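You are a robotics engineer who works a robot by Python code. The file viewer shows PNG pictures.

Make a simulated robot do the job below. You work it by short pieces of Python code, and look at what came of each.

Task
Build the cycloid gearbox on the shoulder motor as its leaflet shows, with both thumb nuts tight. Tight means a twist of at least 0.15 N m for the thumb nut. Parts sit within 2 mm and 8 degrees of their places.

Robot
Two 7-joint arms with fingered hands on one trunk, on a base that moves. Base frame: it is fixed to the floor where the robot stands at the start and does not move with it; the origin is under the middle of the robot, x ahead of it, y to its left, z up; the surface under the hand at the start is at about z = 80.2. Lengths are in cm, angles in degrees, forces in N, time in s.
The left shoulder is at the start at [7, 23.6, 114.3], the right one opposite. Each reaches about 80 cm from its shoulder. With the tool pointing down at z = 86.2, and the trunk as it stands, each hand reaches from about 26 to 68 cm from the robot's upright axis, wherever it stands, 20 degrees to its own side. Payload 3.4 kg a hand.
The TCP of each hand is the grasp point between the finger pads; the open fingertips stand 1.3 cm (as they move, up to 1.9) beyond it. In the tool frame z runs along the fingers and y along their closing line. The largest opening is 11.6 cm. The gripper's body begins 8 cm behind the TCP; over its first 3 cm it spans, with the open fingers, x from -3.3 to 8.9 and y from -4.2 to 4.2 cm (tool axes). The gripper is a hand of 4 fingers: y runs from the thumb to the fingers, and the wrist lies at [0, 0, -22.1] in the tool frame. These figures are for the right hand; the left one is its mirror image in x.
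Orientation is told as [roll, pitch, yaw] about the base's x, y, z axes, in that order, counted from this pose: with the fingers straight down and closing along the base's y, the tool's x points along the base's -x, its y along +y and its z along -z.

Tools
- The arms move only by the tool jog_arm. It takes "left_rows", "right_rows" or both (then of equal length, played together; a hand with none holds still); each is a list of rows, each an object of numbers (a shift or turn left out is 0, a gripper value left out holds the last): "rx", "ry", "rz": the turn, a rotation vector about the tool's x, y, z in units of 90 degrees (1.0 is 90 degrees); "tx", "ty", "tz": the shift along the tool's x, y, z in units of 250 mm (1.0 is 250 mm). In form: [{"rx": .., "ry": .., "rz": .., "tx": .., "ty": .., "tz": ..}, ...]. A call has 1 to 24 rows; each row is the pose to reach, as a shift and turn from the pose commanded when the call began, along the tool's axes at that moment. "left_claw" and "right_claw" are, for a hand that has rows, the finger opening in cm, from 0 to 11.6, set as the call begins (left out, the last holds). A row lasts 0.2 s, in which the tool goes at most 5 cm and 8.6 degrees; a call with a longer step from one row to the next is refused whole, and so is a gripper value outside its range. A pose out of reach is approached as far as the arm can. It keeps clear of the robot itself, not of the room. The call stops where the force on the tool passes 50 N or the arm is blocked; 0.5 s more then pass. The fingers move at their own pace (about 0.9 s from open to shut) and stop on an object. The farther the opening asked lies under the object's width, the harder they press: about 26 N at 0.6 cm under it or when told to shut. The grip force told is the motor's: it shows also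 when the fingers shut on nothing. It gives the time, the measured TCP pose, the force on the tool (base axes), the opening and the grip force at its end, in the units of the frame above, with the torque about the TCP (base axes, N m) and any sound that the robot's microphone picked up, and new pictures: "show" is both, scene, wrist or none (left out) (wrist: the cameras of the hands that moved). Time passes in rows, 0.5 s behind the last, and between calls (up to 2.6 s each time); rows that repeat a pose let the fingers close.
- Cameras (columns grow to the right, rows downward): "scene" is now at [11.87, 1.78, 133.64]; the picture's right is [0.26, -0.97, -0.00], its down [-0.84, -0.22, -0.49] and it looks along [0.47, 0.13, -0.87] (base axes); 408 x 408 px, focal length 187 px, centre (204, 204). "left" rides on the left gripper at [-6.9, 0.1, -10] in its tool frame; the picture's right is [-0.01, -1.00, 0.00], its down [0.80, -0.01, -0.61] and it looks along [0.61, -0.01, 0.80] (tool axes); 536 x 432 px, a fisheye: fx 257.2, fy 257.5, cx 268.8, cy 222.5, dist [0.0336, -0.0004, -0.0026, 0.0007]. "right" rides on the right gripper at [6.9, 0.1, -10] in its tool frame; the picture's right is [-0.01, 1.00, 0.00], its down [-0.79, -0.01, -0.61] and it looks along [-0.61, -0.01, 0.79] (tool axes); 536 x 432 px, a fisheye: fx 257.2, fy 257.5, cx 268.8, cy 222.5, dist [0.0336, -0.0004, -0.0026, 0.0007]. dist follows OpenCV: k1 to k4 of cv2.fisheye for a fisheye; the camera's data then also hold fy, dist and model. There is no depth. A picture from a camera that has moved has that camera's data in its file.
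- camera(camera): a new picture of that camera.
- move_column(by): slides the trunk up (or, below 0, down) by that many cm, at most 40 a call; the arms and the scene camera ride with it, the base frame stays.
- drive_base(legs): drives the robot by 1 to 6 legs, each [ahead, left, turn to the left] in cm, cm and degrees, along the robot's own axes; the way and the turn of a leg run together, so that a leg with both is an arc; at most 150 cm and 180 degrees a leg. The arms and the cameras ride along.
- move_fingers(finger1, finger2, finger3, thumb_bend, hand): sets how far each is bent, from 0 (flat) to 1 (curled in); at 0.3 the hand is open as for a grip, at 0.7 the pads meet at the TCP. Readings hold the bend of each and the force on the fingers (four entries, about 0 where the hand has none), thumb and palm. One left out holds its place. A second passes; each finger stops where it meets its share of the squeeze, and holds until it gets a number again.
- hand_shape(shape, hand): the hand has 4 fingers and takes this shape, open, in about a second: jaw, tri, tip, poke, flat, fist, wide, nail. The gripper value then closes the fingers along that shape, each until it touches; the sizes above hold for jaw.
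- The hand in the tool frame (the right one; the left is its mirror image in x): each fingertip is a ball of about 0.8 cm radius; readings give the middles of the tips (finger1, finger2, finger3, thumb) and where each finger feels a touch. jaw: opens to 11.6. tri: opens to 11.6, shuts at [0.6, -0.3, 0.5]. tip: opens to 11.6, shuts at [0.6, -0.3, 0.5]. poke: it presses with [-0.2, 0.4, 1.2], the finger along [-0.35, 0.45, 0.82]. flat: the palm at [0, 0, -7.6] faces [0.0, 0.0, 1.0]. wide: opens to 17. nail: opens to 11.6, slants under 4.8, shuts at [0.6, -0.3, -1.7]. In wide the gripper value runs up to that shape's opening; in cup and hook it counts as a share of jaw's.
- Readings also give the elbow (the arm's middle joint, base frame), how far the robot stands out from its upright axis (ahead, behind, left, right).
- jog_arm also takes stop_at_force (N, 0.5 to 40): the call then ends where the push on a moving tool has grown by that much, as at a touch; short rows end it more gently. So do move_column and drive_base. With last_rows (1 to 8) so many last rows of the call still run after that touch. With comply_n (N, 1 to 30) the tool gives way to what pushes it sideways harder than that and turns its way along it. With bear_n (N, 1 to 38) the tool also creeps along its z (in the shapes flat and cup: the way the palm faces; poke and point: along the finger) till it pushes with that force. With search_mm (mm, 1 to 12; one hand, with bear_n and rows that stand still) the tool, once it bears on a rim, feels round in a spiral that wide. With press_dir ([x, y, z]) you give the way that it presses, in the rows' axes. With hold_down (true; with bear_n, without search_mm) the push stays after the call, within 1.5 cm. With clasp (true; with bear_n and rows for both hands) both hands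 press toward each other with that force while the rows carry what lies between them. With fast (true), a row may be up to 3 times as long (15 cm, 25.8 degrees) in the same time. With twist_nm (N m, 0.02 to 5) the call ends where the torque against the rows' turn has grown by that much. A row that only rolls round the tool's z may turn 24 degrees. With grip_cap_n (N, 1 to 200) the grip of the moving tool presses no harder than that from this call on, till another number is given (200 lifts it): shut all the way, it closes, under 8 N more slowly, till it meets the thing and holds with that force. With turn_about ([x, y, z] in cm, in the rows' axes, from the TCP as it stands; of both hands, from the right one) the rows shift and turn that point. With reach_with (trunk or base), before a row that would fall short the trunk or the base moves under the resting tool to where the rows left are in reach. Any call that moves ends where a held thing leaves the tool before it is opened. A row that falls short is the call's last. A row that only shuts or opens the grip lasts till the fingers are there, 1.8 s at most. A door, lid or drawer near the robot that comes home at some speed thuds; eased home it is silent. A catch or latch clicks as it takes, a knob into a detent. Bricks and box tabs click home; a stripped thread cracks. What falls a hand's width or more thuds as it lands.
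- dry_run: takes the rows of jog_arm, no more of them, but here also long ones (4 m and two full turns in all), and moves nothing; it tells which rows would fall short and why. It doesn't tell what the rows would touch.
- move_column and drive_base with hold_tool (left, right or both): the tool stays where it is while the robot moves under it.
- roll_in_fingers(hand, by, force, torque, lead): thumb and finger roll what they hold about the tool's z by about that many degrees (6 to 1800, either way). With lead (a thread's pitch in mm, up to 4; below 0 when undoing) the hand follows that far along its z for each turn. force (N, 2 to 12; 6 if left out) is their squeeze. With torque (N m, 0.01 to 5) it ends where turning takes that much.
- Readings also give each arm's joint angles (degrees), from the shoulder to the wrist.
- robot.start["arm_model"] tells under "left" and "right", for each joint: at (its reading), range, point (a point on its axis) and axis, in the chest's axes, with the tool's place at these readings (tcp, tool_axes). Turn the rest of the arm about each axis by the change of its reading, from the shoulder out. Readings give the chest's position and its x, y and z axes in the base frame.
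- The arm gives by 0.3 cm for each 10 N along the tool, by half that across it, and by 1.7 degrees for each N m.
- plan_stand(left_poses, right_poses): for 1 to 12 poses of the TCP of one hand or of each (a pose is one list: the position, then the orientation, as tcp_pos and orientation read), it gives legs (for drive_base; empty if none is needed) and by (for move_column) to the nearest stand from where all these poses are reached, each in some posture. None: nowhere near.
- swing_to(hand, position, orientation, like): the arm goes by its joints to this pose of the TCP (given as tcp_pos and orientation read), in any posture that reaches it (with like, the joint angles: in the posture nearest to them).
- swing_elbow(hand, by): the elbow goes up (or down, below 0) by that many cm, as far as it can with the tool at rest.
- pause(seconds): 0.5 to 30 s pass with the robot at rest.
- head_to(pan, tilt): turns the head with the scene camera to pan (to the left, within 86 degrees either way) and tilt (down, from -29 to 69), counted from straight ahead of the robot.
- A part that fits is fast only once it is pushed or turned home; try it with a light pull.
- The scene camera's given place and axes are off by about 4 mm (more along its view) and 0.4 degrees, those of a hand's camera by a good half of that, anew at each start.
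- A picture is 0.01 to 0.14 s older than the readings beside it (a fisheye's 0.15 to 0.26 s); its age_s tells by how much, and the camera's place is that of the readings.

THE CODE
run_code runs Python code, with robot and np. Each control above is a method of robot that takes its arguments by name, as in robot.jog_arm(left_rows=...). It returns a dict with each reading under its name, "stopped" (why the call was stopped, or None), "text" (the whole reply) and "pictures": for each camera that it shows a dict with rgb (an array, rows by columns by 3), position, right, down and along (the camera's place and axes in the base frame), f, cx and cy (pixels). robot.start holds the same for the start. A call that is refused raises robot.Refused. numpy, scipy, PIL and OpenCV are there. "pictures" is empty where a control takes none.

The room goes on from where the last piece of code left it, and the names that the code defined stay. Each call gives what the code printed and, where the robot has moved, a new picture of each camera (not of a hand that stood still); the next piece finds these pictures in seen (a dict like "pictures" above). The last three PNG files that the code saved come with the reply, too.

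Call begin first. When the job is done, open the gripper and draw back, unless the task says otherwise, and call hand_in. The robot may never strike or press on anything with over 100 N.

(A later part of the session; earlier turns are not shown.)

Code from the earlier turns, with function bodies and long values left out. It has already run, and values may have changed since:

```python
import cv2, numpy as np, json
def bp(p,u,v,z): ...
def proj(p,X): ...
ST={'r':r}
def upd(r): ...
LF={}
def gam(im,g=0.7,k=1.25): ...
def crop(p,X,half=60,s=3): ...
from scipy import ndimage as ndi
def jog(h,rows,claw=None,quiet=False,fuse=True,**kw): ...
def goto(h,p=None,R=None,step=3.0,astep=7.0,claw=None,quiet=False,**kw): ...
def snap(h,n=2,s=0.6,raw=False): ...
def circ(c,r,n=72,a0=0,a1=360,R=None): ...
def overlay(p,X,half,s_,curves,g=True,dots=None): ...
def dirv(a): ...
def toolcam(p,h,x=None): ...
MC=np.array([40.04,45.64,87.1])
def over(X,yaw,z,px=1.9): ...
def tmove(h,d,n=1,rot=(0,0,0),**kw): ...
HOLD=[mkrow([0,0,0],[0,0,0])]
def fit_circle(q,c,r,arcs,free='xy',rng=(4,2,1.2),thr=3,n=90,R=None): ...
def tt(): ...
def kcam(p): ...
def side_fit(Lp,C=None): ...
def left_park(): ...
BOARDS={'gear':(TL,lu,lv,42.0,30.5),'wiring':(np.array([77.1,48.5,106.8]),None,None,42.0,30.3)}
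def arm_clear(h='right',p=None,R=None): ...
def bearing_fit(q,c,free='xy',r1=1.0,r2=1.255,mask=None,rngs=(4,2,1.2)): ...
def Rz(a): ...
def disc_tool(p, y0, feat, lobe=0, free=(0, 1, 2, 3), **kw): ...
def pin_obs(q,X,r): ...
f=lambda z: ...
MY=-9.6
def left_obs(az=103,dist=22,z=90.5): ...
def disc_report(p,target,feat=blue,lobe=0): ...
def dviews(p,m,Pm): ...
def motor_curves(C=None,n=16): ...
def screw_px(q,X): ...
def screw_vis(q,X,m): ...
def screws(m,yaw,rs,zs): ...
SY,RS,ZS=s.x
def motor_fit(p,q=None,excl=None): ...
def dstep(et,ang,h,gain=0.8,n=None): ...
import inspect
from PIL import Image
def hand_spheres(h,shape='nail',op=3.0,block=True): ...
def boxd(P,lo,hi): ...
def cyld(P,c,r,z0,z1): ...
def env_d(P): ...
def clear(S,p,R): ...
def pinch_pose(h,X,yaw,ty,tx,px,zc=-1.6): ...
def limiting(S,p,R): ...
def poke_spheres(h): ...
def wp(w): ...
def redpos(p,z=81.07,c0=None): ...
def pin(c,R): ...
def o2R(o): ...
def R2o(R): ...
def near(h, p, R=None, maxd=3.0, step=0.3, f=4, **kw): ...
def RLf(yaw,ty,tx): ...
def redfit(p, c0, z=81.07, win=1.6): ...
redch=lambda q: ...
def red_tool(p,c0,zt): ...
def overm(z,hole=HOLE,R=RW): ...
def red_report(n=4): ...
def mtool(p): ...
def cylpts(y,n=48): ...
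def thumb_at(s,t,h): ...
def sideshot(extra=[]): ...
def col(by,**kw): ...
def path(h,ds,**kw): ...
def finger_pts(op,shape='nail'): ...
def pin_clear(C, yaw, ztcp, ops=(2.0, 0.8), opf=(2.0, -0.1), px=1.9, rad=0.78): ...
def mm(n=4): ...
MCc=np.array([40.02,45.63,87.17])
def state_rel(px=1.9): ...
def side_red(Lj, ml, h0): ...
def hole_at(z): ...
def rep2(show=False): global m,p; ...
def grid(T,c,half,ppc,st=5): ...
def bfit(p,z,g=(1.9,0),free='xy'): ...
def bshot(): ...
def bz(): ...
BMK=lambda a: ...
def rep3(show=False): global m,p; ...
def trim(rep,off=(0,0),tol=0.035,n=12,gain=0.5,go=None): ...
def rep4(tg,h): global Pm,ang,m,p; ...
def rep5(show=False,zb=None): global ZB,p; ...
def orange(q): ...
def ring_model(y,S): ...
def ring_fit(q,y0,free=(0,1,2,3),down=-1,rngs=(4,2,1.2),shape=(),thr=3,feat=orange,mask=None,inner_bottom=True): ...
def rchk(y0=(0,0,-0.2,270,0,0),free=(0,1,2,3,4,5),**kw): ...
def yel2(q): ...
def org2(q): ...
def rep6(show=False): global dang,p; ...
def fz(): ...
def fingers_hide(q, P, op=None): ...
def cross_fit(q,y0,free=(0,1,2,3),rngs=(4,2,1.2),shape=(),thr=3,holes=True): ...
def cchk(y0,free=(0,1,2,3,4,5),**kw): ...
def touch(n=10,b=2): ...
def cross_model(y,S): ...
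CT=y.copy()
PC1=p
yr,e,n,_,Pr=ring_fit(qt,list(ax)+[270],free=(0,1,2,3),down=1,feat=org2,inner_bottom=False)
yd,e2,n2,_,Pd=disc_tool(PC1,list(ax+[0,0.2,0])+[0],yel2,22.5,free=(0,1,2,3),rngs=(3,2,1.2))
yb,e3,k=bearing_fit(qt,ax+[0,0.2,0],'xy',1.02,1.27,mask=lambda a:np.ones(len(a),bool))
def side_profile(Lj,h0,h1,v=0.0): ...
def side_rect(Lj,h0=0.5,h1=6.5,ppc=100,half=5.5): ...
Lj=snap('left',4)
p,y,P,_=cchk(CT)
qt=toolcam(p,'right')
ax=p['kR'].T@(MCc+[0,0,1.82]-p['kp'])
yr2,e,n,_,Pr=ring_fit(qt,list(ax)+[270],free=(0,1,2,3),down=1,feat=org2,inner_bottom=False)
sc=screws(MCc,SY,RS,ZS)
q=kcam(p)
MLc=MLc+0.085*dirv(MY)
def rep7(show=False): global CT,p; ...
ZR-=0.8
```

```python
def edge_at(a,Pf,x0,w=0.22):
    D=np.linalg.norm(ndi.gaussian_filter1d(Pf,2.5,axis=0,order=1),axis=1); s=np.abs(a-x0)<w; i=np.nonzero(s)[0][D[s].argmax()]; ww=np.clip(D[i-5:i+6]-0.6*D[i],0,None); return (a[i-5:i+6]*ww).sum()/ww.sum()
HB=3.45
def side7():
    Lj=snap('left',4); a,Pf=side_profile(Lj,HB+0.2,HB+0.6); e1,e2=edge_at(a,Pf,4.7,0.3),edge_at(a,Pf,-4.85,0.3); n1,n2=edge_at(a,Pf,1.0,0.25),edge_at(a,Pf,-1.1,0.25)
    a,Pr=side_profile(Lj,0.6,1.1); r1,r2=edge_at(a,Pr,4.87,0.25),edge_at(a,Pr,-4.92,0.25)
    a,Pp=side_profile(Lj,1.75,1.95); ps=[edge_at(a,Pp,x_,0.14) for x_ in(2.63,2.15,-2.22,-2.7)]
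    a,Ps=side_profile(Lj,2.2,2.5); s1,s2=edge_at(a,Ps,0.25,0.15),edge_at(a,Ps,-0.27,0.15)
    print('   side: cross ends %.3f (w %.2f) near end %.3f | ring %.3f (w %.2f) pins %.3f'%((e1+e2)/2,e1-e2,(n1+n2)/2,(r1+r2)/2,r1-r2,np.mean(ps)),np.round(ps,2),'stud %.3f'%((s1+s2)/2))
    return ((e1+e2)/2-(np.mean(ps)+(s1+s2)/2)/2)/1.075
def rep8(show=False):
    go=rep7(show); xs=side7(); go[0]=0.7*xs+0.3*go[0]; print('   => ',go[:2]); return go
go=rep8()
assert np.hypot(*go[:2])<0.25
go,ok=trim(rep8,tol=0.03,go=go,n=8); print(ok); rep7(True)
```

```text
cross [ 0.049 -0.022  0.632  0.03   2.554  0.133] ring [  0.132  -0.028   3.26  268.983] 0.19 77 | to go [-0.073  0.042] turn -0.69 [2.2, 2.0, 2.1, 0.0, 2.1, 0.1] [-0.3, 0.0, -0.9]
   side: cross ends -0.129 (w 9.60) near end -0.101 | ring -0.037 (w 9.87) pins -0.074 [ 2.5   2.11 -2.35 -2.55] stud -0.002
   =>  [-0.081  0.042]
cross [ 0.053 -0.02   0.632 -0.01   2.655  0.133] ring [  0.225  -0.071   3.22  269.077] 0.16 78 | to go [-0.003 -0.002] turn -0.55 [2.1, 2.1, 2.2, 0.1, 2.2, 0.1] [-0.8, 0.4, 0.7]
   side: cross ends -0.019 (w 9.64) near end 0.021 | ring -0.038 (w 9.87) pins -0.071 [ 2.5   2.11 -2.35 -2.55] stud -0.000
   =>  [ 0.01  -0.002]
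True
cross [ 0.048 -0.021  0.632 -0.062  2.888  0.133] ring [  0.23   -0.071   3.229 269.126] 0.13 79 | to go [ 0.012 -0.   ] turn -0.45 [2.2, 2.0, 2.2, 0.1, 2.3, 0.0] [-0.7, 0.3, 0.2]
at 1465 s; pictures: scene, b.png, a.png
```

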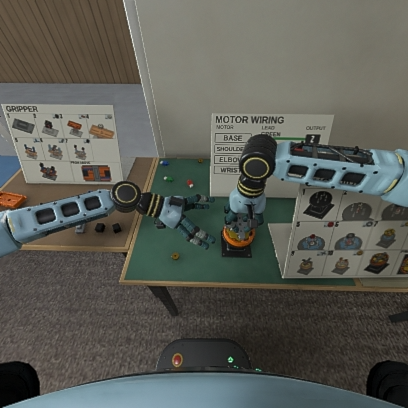

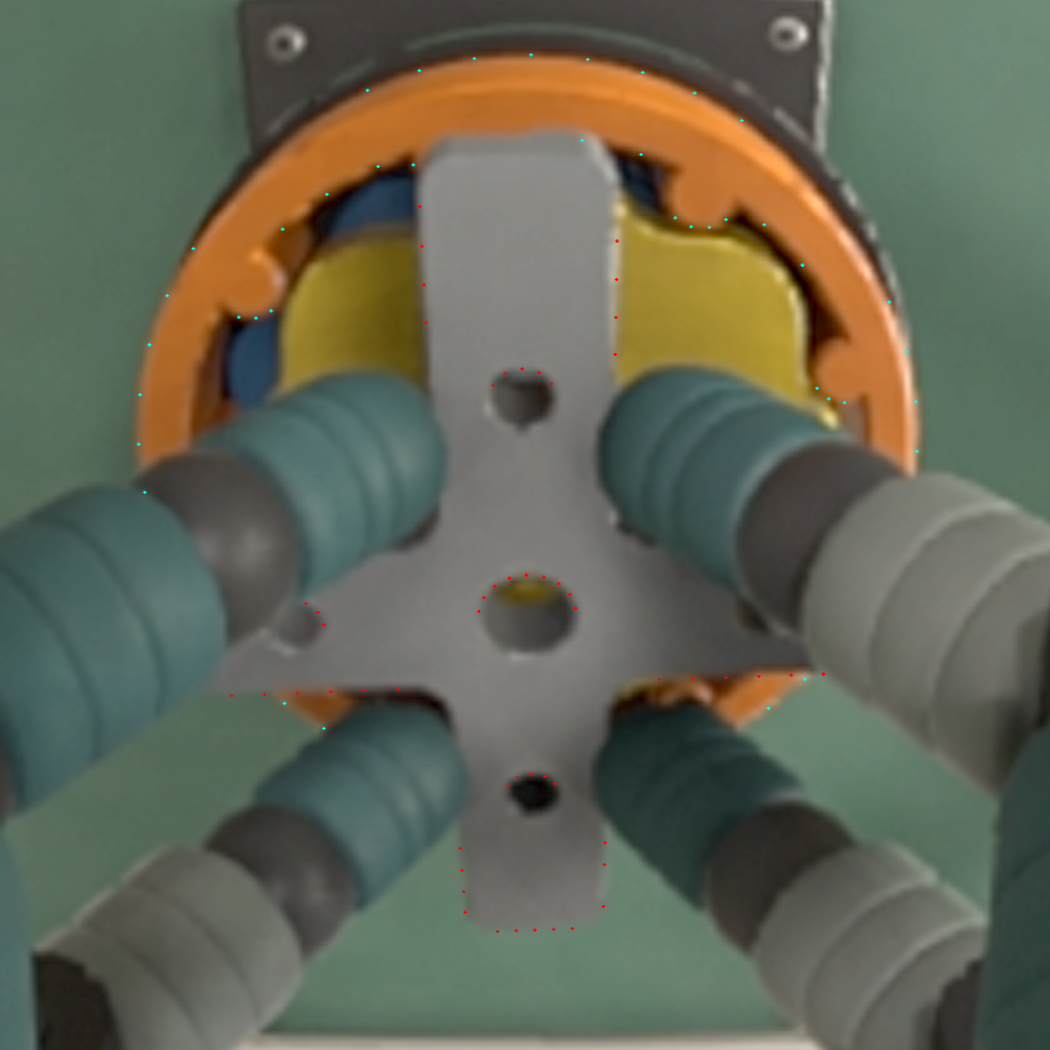

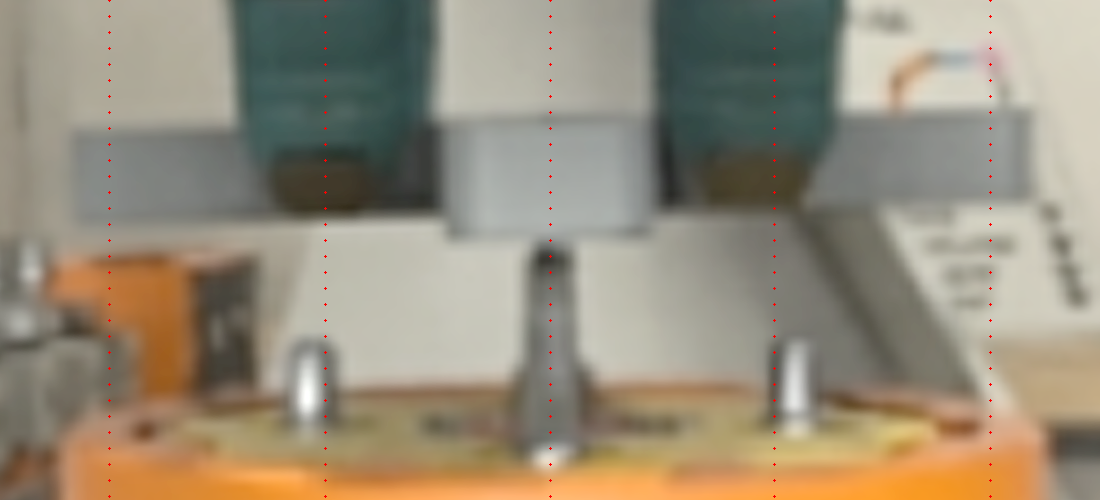

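```python
for by in(0.3,0.25):
    col(-by); ZR-=by; HB-=by; F=fz(); print(F); go=rep7(True)
    if F[2]>1.2 or abs(CT[4]-2.7)>2.5: print('check'); break
```

```text
[ 0.02  0.1  -0.32]
cross [ 0.055 -0.023  0.632  0.01   2.953  0.133] ring [  0.231  -0.09    2.976 269.003] 0.11 77 | to go [ 0.029 -0.018] turn -0.65 [2.2, 2.1, 2.2, 0.0, 2.2, 0.1] [-0.1, 0.2, -0.3]
[ 0.15 -0.01 -0.13]
cross [ 0.047 -0.025  0.632  0.002  2.724  0.133] ring [  0.235  -0.113   2.724 269.321] 0.15 80 | to go [ 0.04  -0.039] turn -0.32 [2.3, 2.1, 2.2, 0.1, 2.2, 0.0] [0.2, -0.1, 0.5]
at 1471 s; pictures: scene, right, left, b.png, a.png
```

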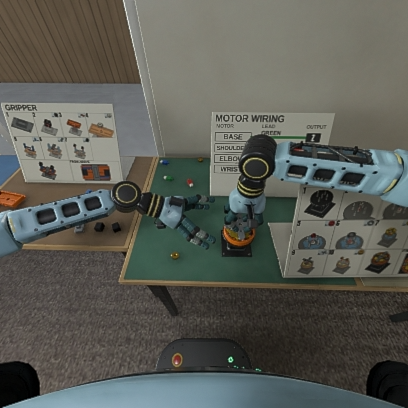

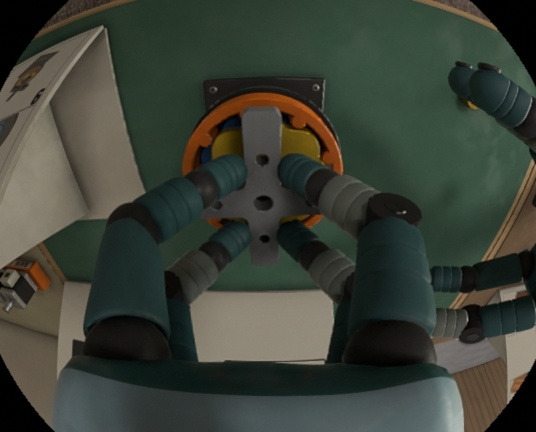

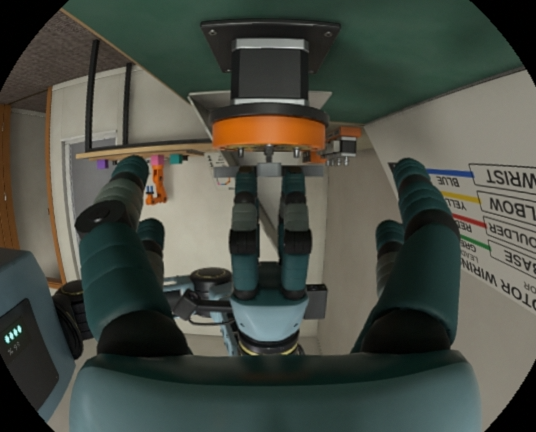

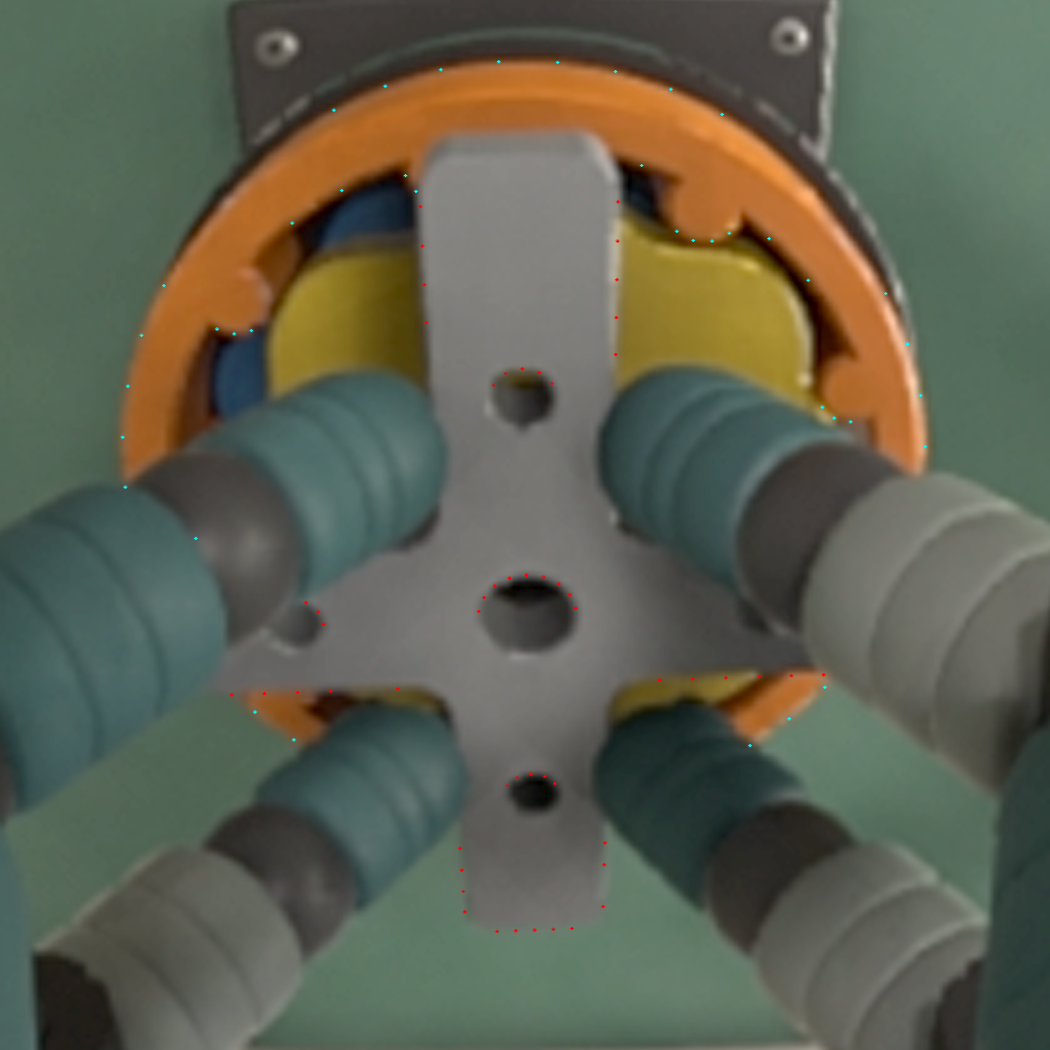

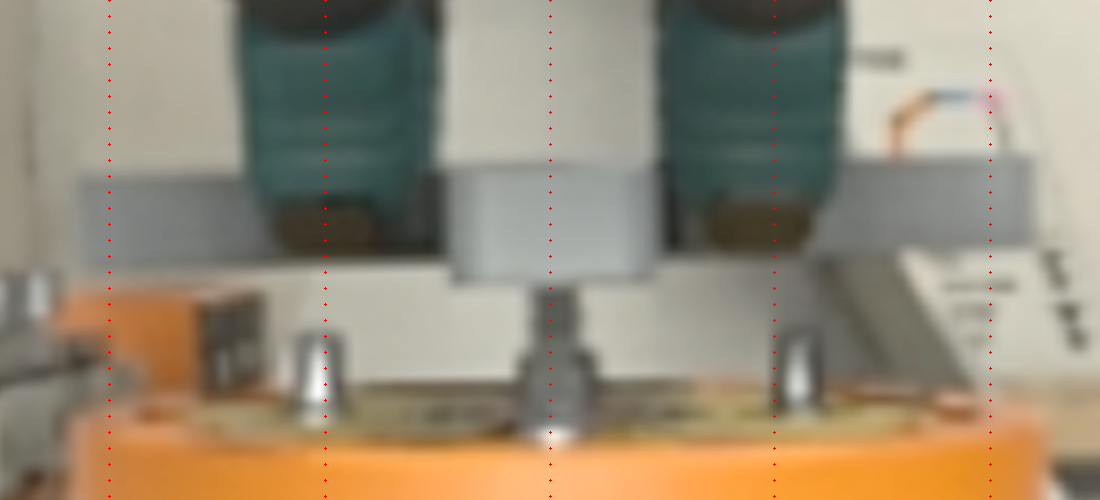

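```python
tot=0
for by in(0.3,0.3,0.3,0.3,0.2,0.15,0.1):
    col(-by); ZR-=by; HB-=by; tot+=by; F=fz(); print('down',round(tot,2),F,ST['r']['right_finger forces'])
    if F[2]>1.5 or np.hypot(F[0],F[1])>2.5 or min(np.array(ST['r']['right_finger forces'])[[0,1,2,4]])<0.5: break
go=rep7(True)
```

```text
down 0.3 [ 0.07 -0.08 -0.3 ] [2.1, 2.1, 2.2, 0.0, 2.1, 0.1]
down 0.6 [ 0.06 -0.14 -0.15] [2.2, 2.0, 2.1, 0.1, 2.1, 0.0]
down 0.9 [-0.04 -0.09 -0.47] [2.2, 2.0, 2.2, 0.0, 2.1, 0.0]
down 1.2 [-0.04 -0.22 -0.16] [2.2, 2.2, 2.3, 0.0, 2.0, 0.0]
down 1.4 [ 0.13 -0.12  0.36] [2.3, 2.5, 2.5, 0.0, 2.2, 0.0]
down 1.55 [-0.18 -0.61  2.6 ] [2.3, 2.9, 3.1, 0.1, 2.6, 0.0]
cross [ 0.007 -0.035  0.632 -0.181  0.474  0.133] ring [  0.227  -0.116   1.335 269.119] 0.18 74 | to go [ 0.153 -0.032] turn -0.34 [2.4, 2.9, 3.2, 0.0, 2.6, 0.0] [0.3, -0.4, 3.1]
at 1481 s; pictures: scene, right, left, b.png, a.png
```

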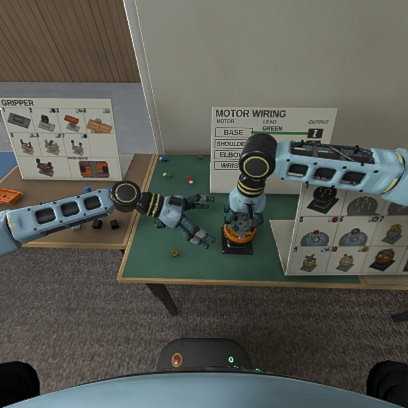

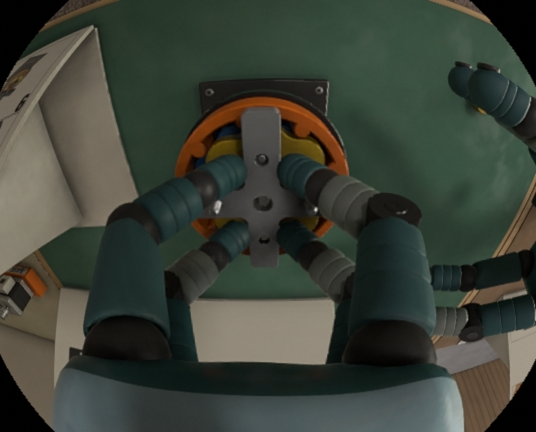

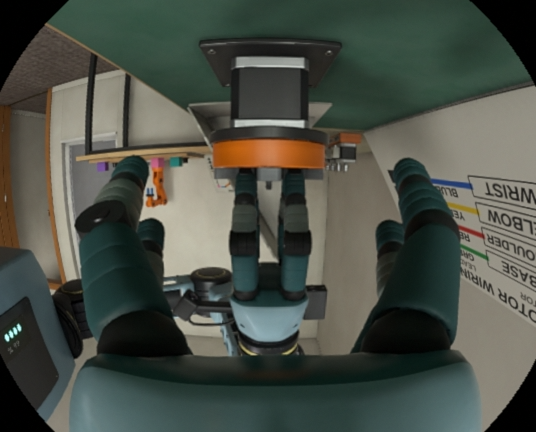

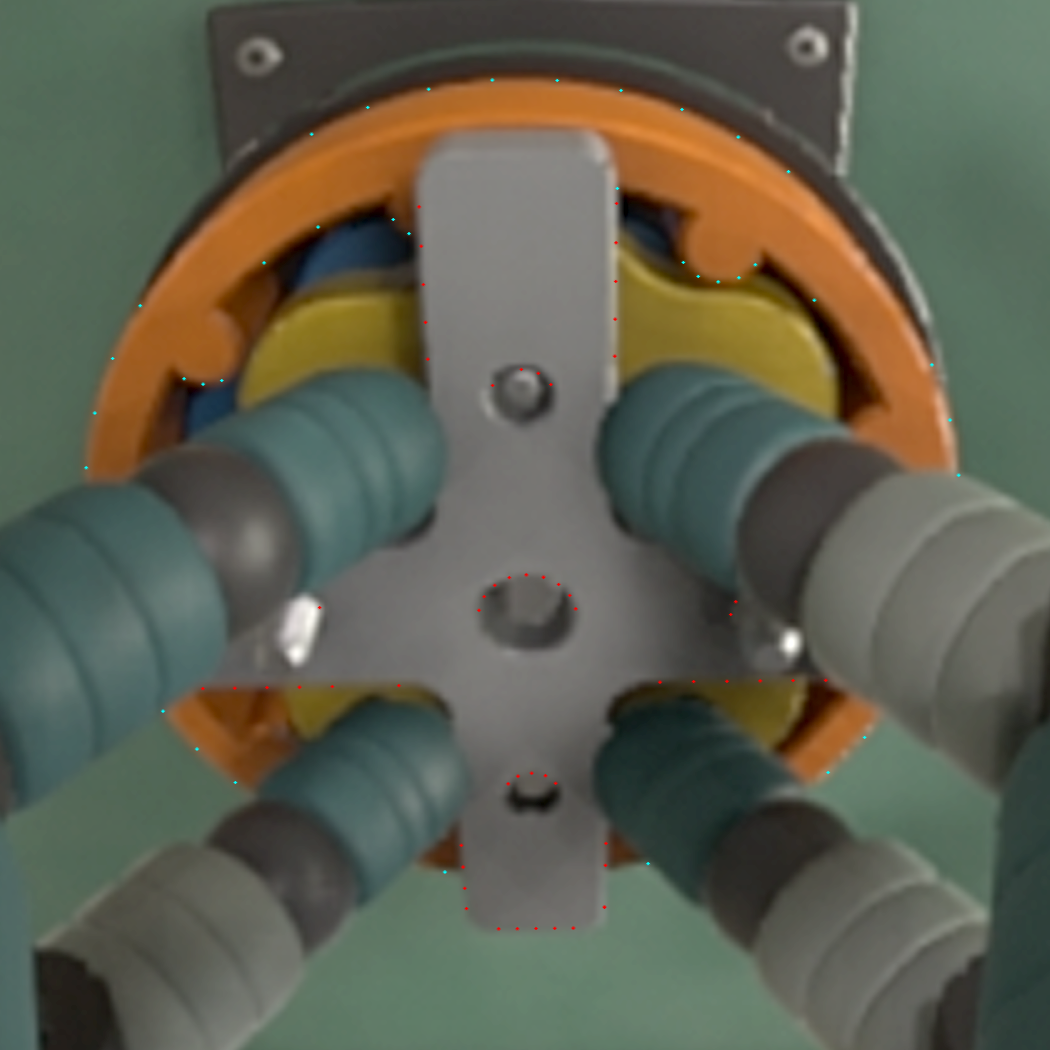

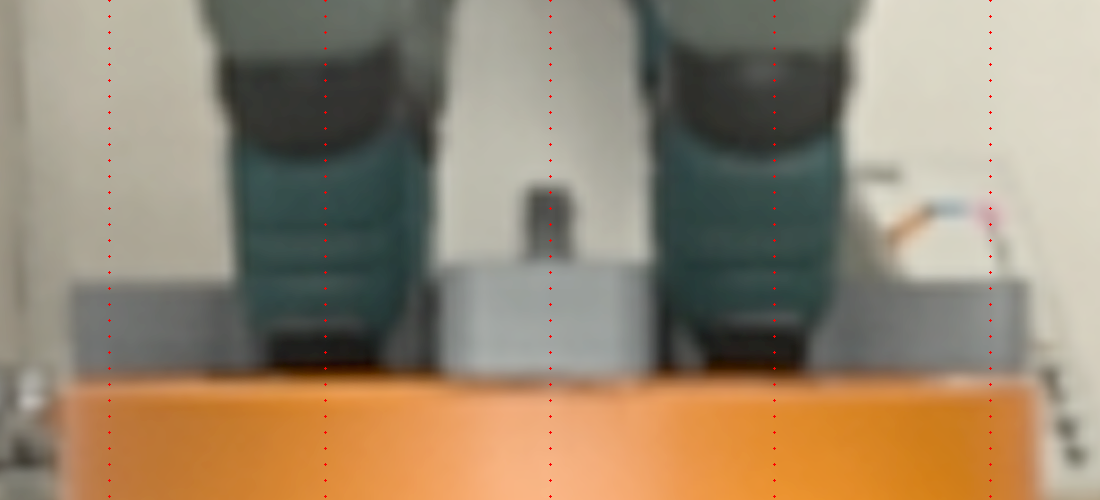

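```python
r=jog('right',HOLD*8,claw=2.8); print(r['right_finger forces'])
r=col(2.5); r=col(116-r['chest position'][2]); tmove('right',[-2,0,-1.5],n=3,quiet=True)
p=snap('right',4); q=kcam(p); Lj=snap('left',4)
Image.fromarray(side_rect(Lj,-0.5,5.0)).save('a.png'); Image.fromarray(gam(crop(q,MCc+[0,0,2],95,5))).save('b.png')
tmove('right',[0,0,-3],n=2,quiet=True)
left_park()
r=upd(robot.hand_shape(shape='nail',hand='right')); jog('right',HOLD*5,claw=3.0,quiet=True)
N1=np.array([38,65.8,81.05])
goto('right',over(N1,-10,96),[0,0,-10],quiet=True)
goto('right',over(N1,-10,82),[0,0,-10],step=2,quiet=True); arm_clear('right'); print(ST['r']['right_joint angles'])
p=snap('right',5); q=kcam(p); Image.fromarray(gam(crop(q,N1,45,10))).save('c.png')
```

```text
t=1483.0 stop=None pos=[40.09, 45.46, 90.33] ori=[0.2, 0.1, -10.0] F=[-0.3, 0.8, 2.5] T=[-0.06, -0.02, -0.03] w=2.8 gf=0.1
    right_mean force : [0.07, -0.26, 1.98]
    right_touch : [None, None, [-1.93, -2.34, 1.37], None]
    stops so far : 1, the hardest at 51 N
[0.0, 0.3, 2.4, 0.0, 0.0, 0.1]
   elbow [ 29.56  37.73 111.82] forearm axis {'gear': 14.2, 'wiring': 34.8} hand axis {'gear': 32.6, 'wiring': 28.8} hand surface {'gear': 25.4, 'wiring': 22.7}
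[83.4, -2.6, -103.5, 79.7, 85.6, -76.1, -4.5]
at 1501 s; pictures: scene, right, left, a.png, b.png, c.png
```

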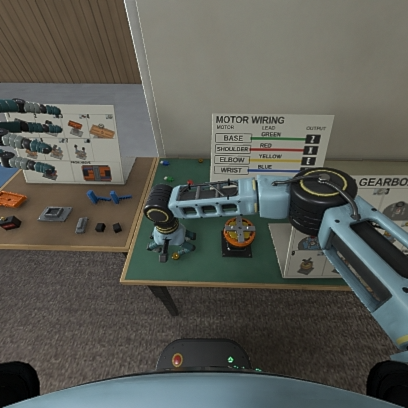

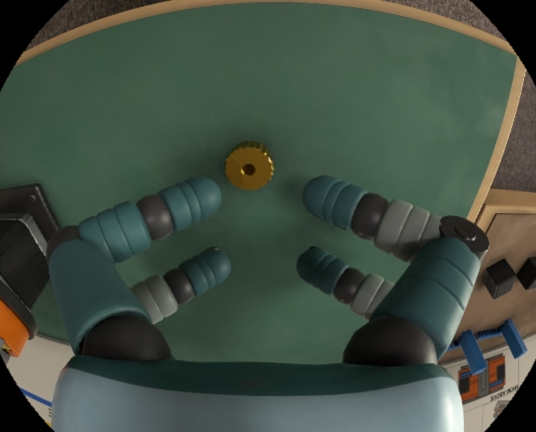

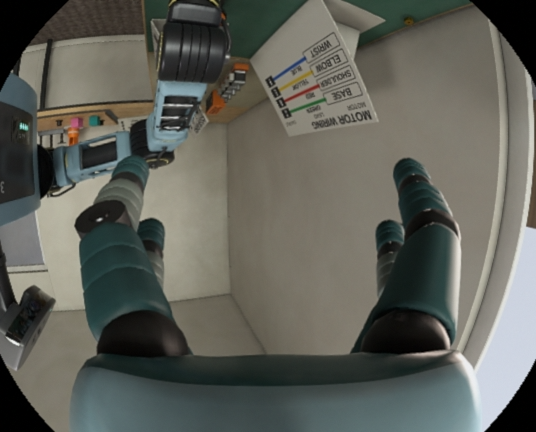

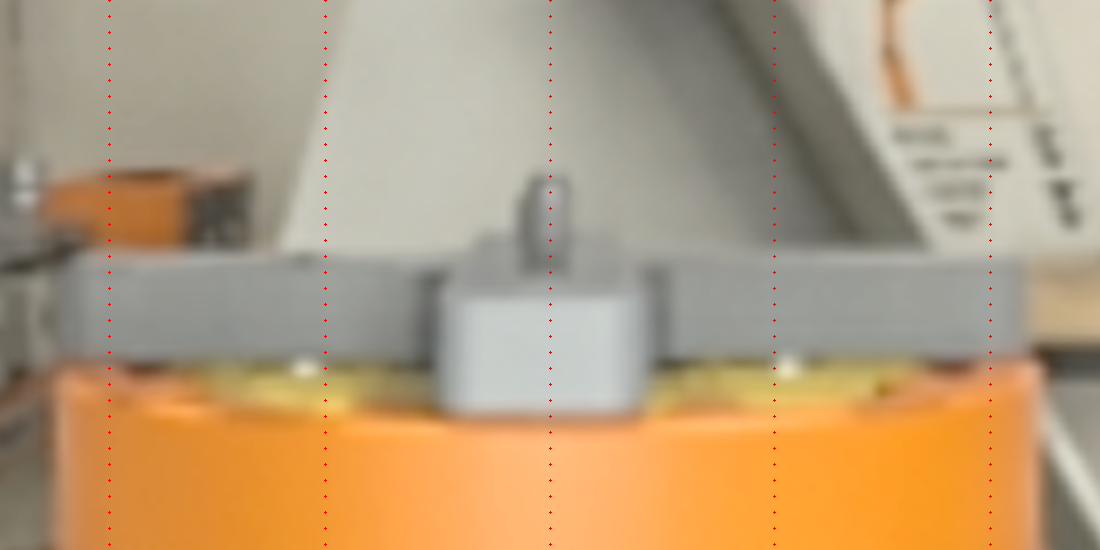

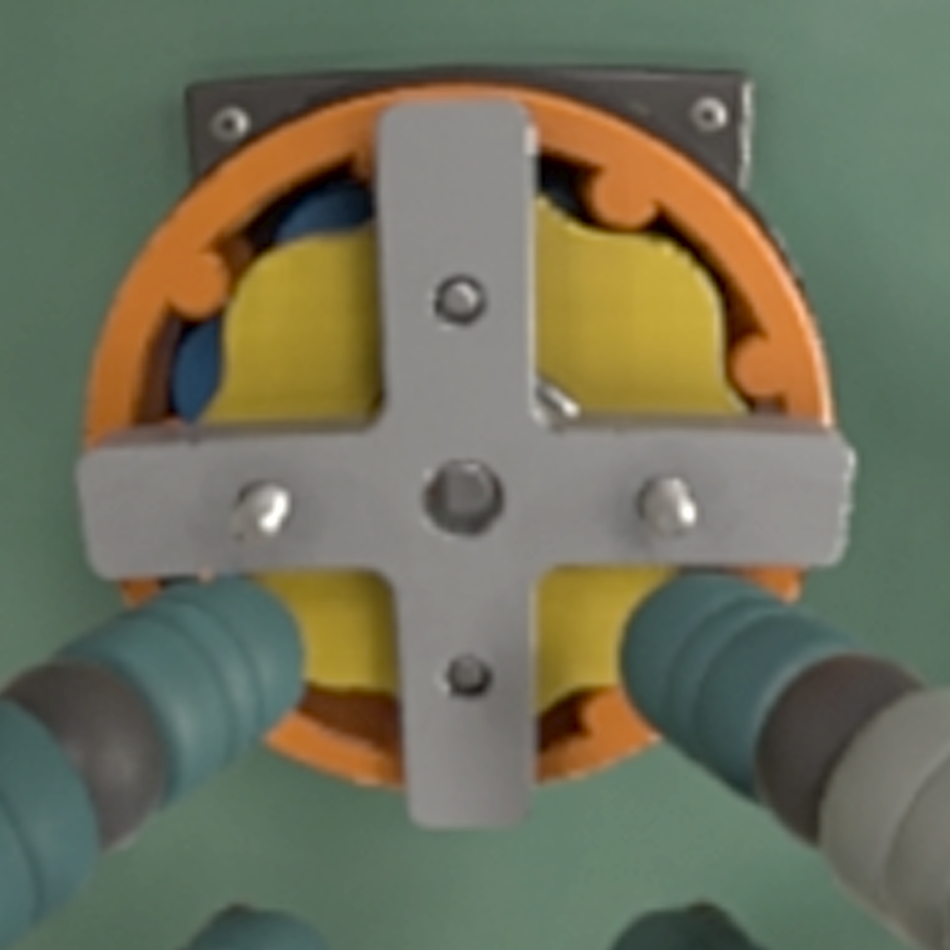

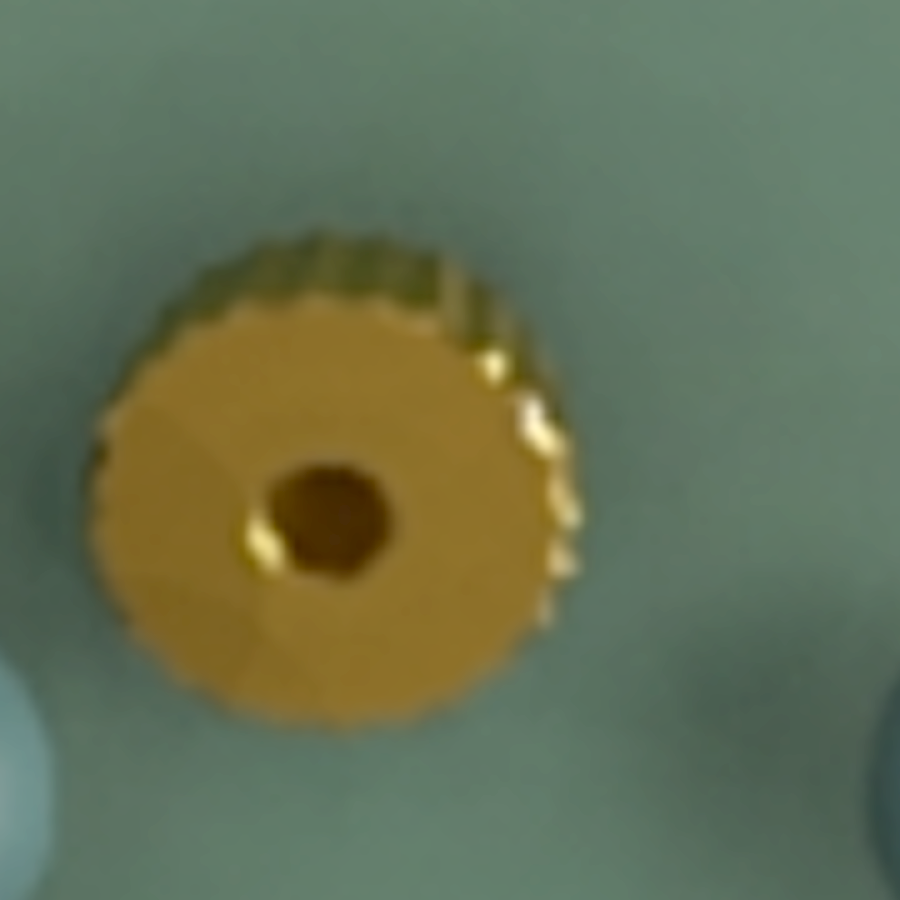

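```python
import inspect
import os
p=snap('right'); q=toolcam(p,'right')
from PIL import Image
Image.fromarray(p['rgb']).resize((1072,864),Image.BICUBIC).save('a.png')
print(p['tcp'],p['ori'],p['tips'],p['w'])
print(os.listdir('pics')[:20])
```

```text
[40.07 65.67 82.23] [ -0.5   0.  -10. ] [[ 1.88  2.34 -1.69]
 [-1.85  2.29 -1.76]
 [-1.81 -2.36 -1.66]
 [ 1.86 -2.33 -1.68]] 2.96
['1831_scene.json', '2211_right.json', '213_right.png', '1644_right.json', '294_right.json', '2219_left.json', '2458_right.png', '1630_right.json', '2566_left.png', '1335_left.png', '1838_right.png', '784_left.json', '1113_right.json', '1541_left.json', '1183_right.png', '2056_left.png', '001_scene.png', '2371_right.json', '1434_right.png', '2443_right.png']
at 1501 s; pictures: scene, a.png
```

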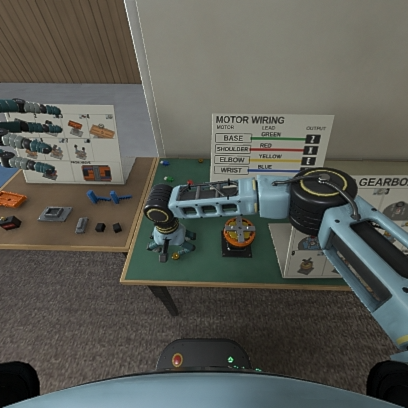

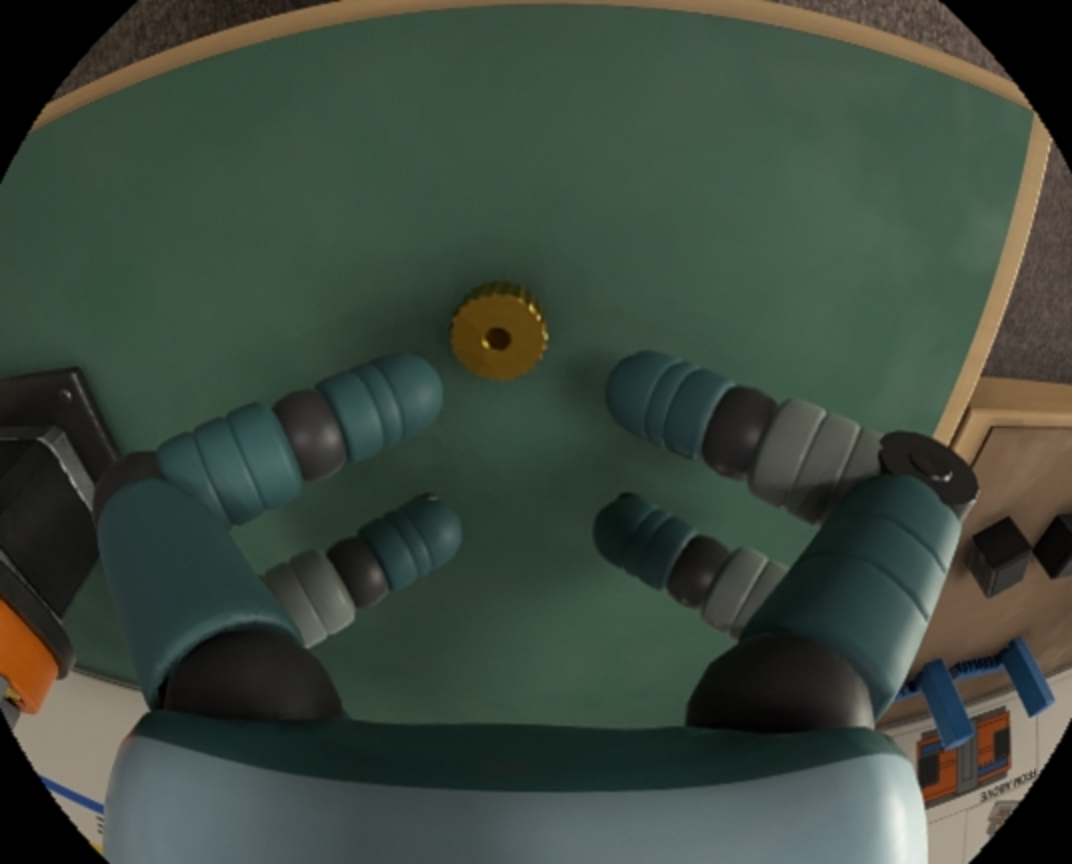

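```python
def flat(k,v,d=0):
    if isinstance(v,dict) and 'rgb' in v: yield k,v
    elif isinstance(v,dict) and d<2:
        for a,b in v.items(): yield from flat(f'{k}[{a!r}]',b,d+1)
    elif isinstance(v,(list,tuple)) and d<2:
        for a,b in enumerate(v): yield from flat(f'{k}[{a}]',b,d+1)
PICS=[x for k,v in list(globals().items()) for x in flat(k,v)]
LC=np.array([33,22,93.])
out=[]
for k,v in PICS:
    try:
        d=LC-np.array(v['position']); c=d@np.array(v['along'])/np.linalg.norm(d)
        if c>0.8 and v['position'][2]>60: out.append((round(float(np.linalg.norm(d)),1),k,np.round(v['position']).tolist()))
    except Exception as e: pass
print(sorted(out)[:20]); print(BOARDS)
ztab=p['tcp'][2]-80.22
for hh in (0.6,0.8,1.0):
    c0=bp(q,249,169,ztab-hh); y,res,n=fit_circle(q,c0,1.12,[(100,260)],free='xyr',rng=(3,1.5,1)); print(hh,y,res,n)
Image.fromarray(gam(crop(q,c0,45,10))).save('a.png')
```

```text
[(16.9, 'LF[(1, 1)]', [17.0, 20.0, 98.0]), (17.1, 'LF[(1, 0)]', [18.0, 29.0, 98.0]), (20.7, 'LF[(2, 1)]', [12.0, 20.0, 91.0]), (20.9, 'LF[(2, 0)]', [14.0, 30.0, 92.0]), (24.8, 'LF[(2, 2)]', [11.0, 10.0, 91.0]), (33.6, 'K1', [42.0, 52.0, 106.0]), (36.2, 'Q', [26.0, 10.0, 127.0]), (37.6, 'L', [51.0, 26.0, 126.0]), (41.8, 'A2', [54.0, 3.0, 124.0]), (43.5, 'SV', [36.0, 65.0, 90.0]), (44.2, 'Li', [35.0, 66.0, 90.0]), (45.2, 'L2', [35.0, 67.0, 91.0]), (45.6, 'Lj', [44.0, 66.0, 91.0]), (50.9, 'H1[0]', [10.0, 7.0, 136.0]), (51.2, 'H1[3]', [6.0, 7.0, 134.0]), (53.2, 'ps', [10.0, 43.0, 136.0]), (55.2, 'A3', [53.0, 69.0, 112.0]), (60.0, 'S2', [-9.0, 30.0, 135.0]), (60.0, 'S2b', [-9.0, 30.0, 135.0]), (61.8, "seen['scene']", [12.0, 60.0, 136.0])]
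{'gear': (array([ 41.922,  32.454, 106.673]), array([-0.137, -0.991,  0.001]), array([-0.501,  0.068, -0.863]), 42.0, 30.5), 'wiring': (array([ 77.1,  48.5, 106.8]), array([-0.162, -0.987,  0.   ]), array([-0.484,  0.079, -0.871]), 42.3, 30.5)}
0.6 [ 1.526 -0.689  1.41   1.162] 0.18980240000724363 41
0.8 [ 1.621 -0.671  1.21   1.141] 0.19160091184207723 41
1.0 [ 1.714 -0.655  1.01   1.12 ] 0.19160152703504849 41
at 1501 s; pictures: a.png
```

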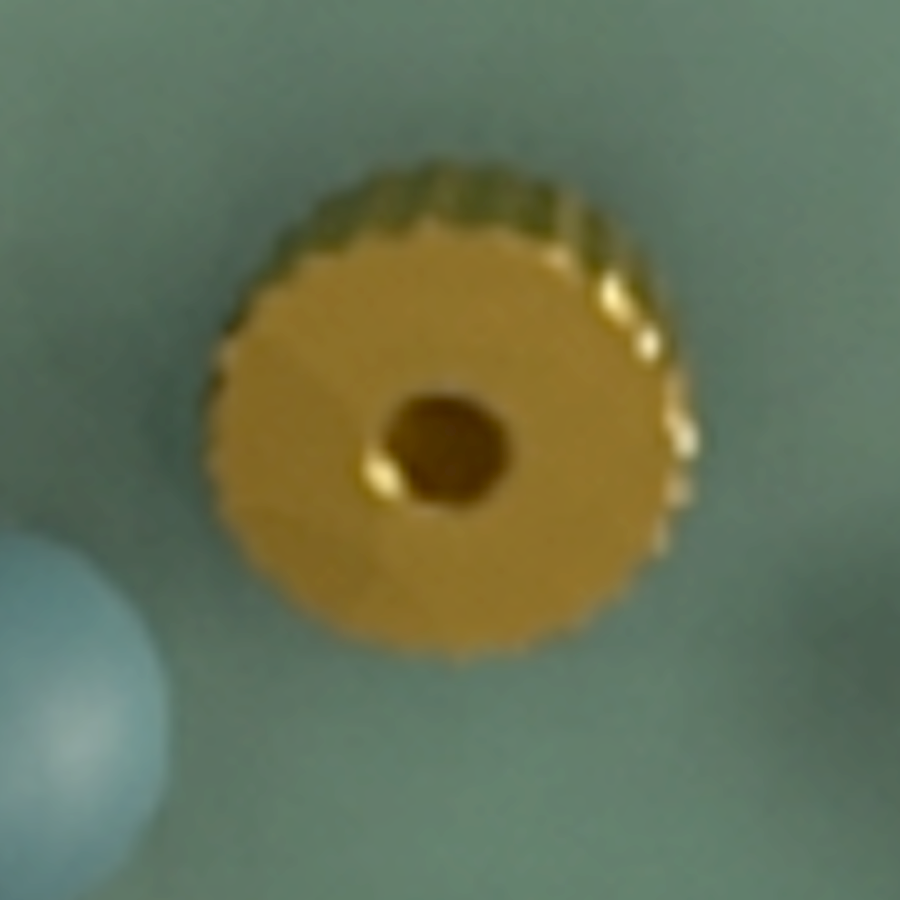

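```python
O_,ex_,ey_,W_,H_=BOARDS['gear']
def leafrect(pp,x0,x1,y0,y1,ppc=50):
    A,B=np.meshgrid(np.arange(x0,x1,1/ppc),np.arange(y0,y1,1/ppc))
    X=O_+A[...,None]*ex_+B[...,None]*ey_
    m=proj(pp,X).astype(np.float32); return cv2.remap(pp['rgb'],m[...,0],m[...,1],cv2.INTER_CUBIC)
print(LF.keys())
Image.fromarray(gam(leafrect(LF[(1,1)],0,42,0,30.5,28))).save('a.png')
Image.fromarray(gam(leafrect(LF[(2,1)],8,32,15,30.5,50))).save('b.png')
Image.fromarray(gam(leafrect(LF[(2,2)],18,42,15,30.5,50))).save('c.png')
```

```text
dict_keys([(0, 0), (0, 1), (0, 2), (0, 3), (1, 3), (1, 2), (1, 1), (1, 0), (2, 0), (2, 1), (2, 2), (2, 3)])
at 1501 s; pictures: a.png, b.png, c.png
```

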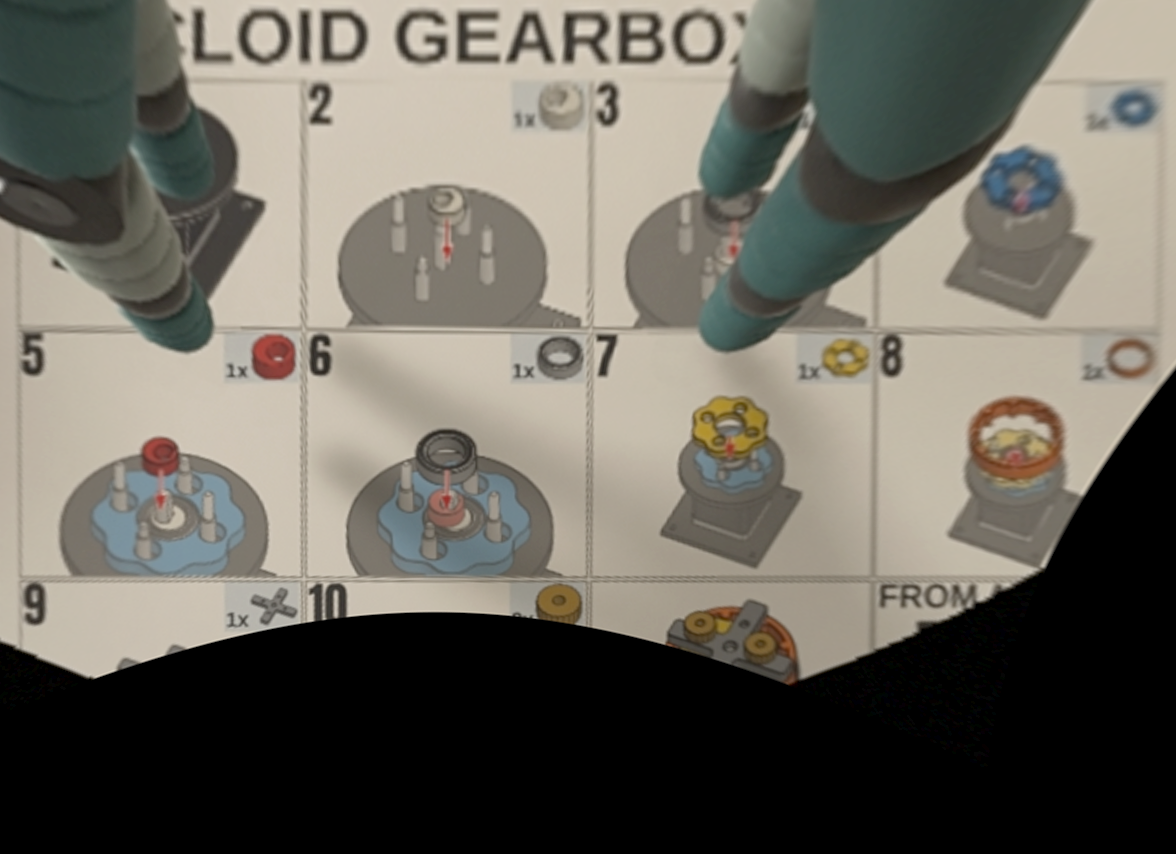

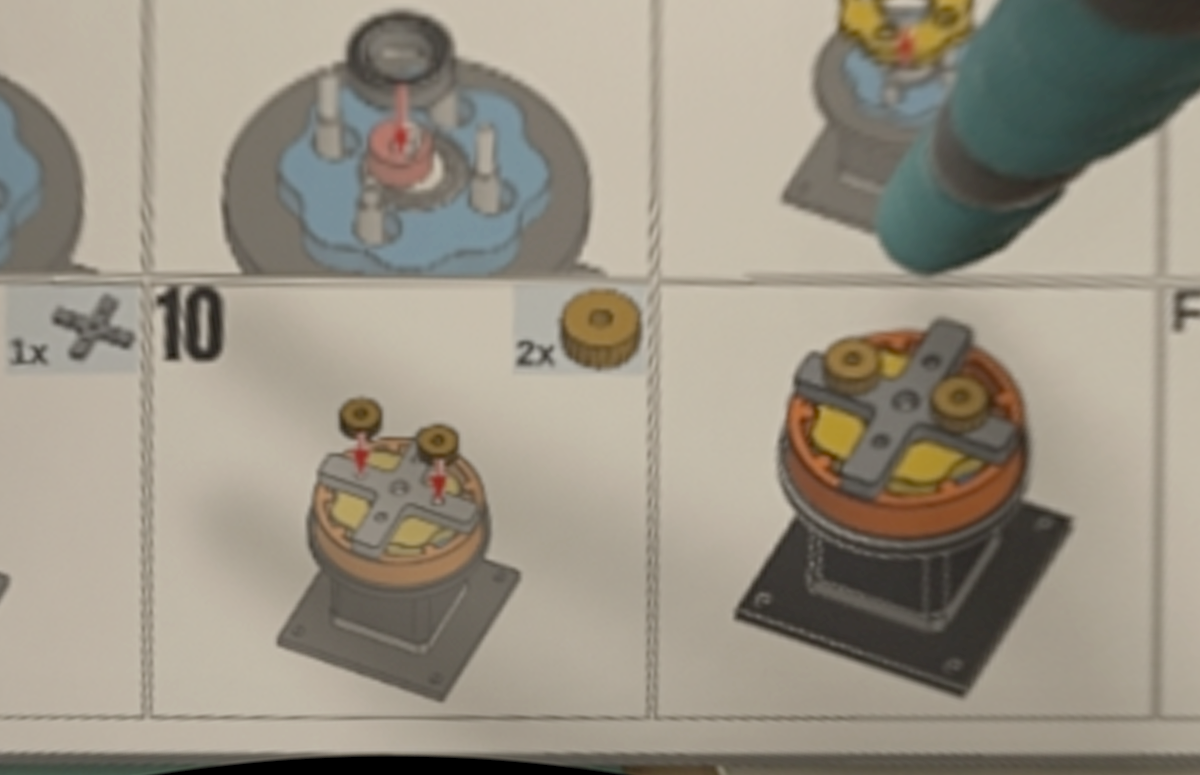

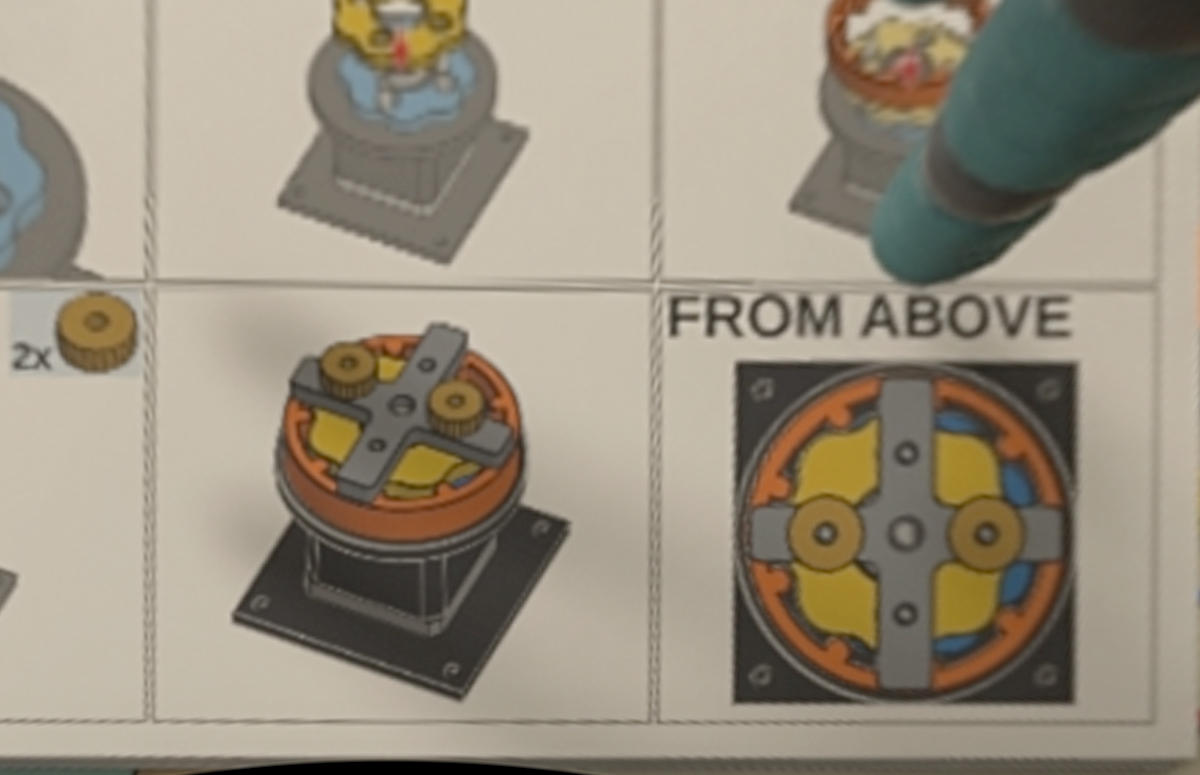

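```python
def brass(rgb):
    f=rgb.astype(float)+4; return (f[...,0]-f[...,2])/(f.sum(-1))*100
tmove('right',[1.70-1.88,-0.655,0],n=2,quiet=True)
p=snap('right',4); q=toolcam(p,'right'); ztab=p['tcp'][2]-80.22; print(p['tcp'],p['kp'],p['ori'])
for hh in (0.8,0.9,1.0):
    c0=np.array([1.88,0,ztab-hh]); y,res,n=fit_circle(q,c0,1.12,[(100,260)],free='xyr',rng=(4,2,1.2)); 
    y2,res2,n2=fit_circle(q,y[:3],0.29,[(0,360)],free='xyr',rng=(2,1.2))
    yb,resb,nb=fit_circle(q,[y[0],y[1],ztab],y[3],[(-35,35)],free='z',rng=(2,1.2),thr=1.5)
    print(hh,y,res,n,y2,res2,yb,resb,nb)
Image.fromarray(overlay(q,y[:3],45,10,[circ(y[:3],y[3]),circ(y2[:3],y2[3],24),circ(yb[:3],yb[3],30,-60,60)])).save('a.png')
```

```text
[40.15 64.84 82.06] [40.081 64.867 82.102] [ -0.4   0.  -10. ]
0.8 [1.837 0.071 1.04  1.126] 0.10741257294347475 41 [1.83  0.074 1.04  0.292] 0.10829914082578782 [1.837 0.071 1.818 1.126] 0.19945320105009012 17
0.9 [1.882 0.072 0.94  1.115] 0.11354597890302692 41 [1.876 0.076 0.94  0.289] 0.11092395297033192 [1.882 0.072 1.714 1.115] 0.26048116865100557 17
1.0 [1.929 0.074 0.84  1.105] 0.11442567377996188 41 [1.921 0.078 0.84  0.287] 0.10142016206546875 [1.929 0.074 1.603 1.105] 0.17732843118305427 17
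at 1503 s; pictures: scene, right, a.png
```

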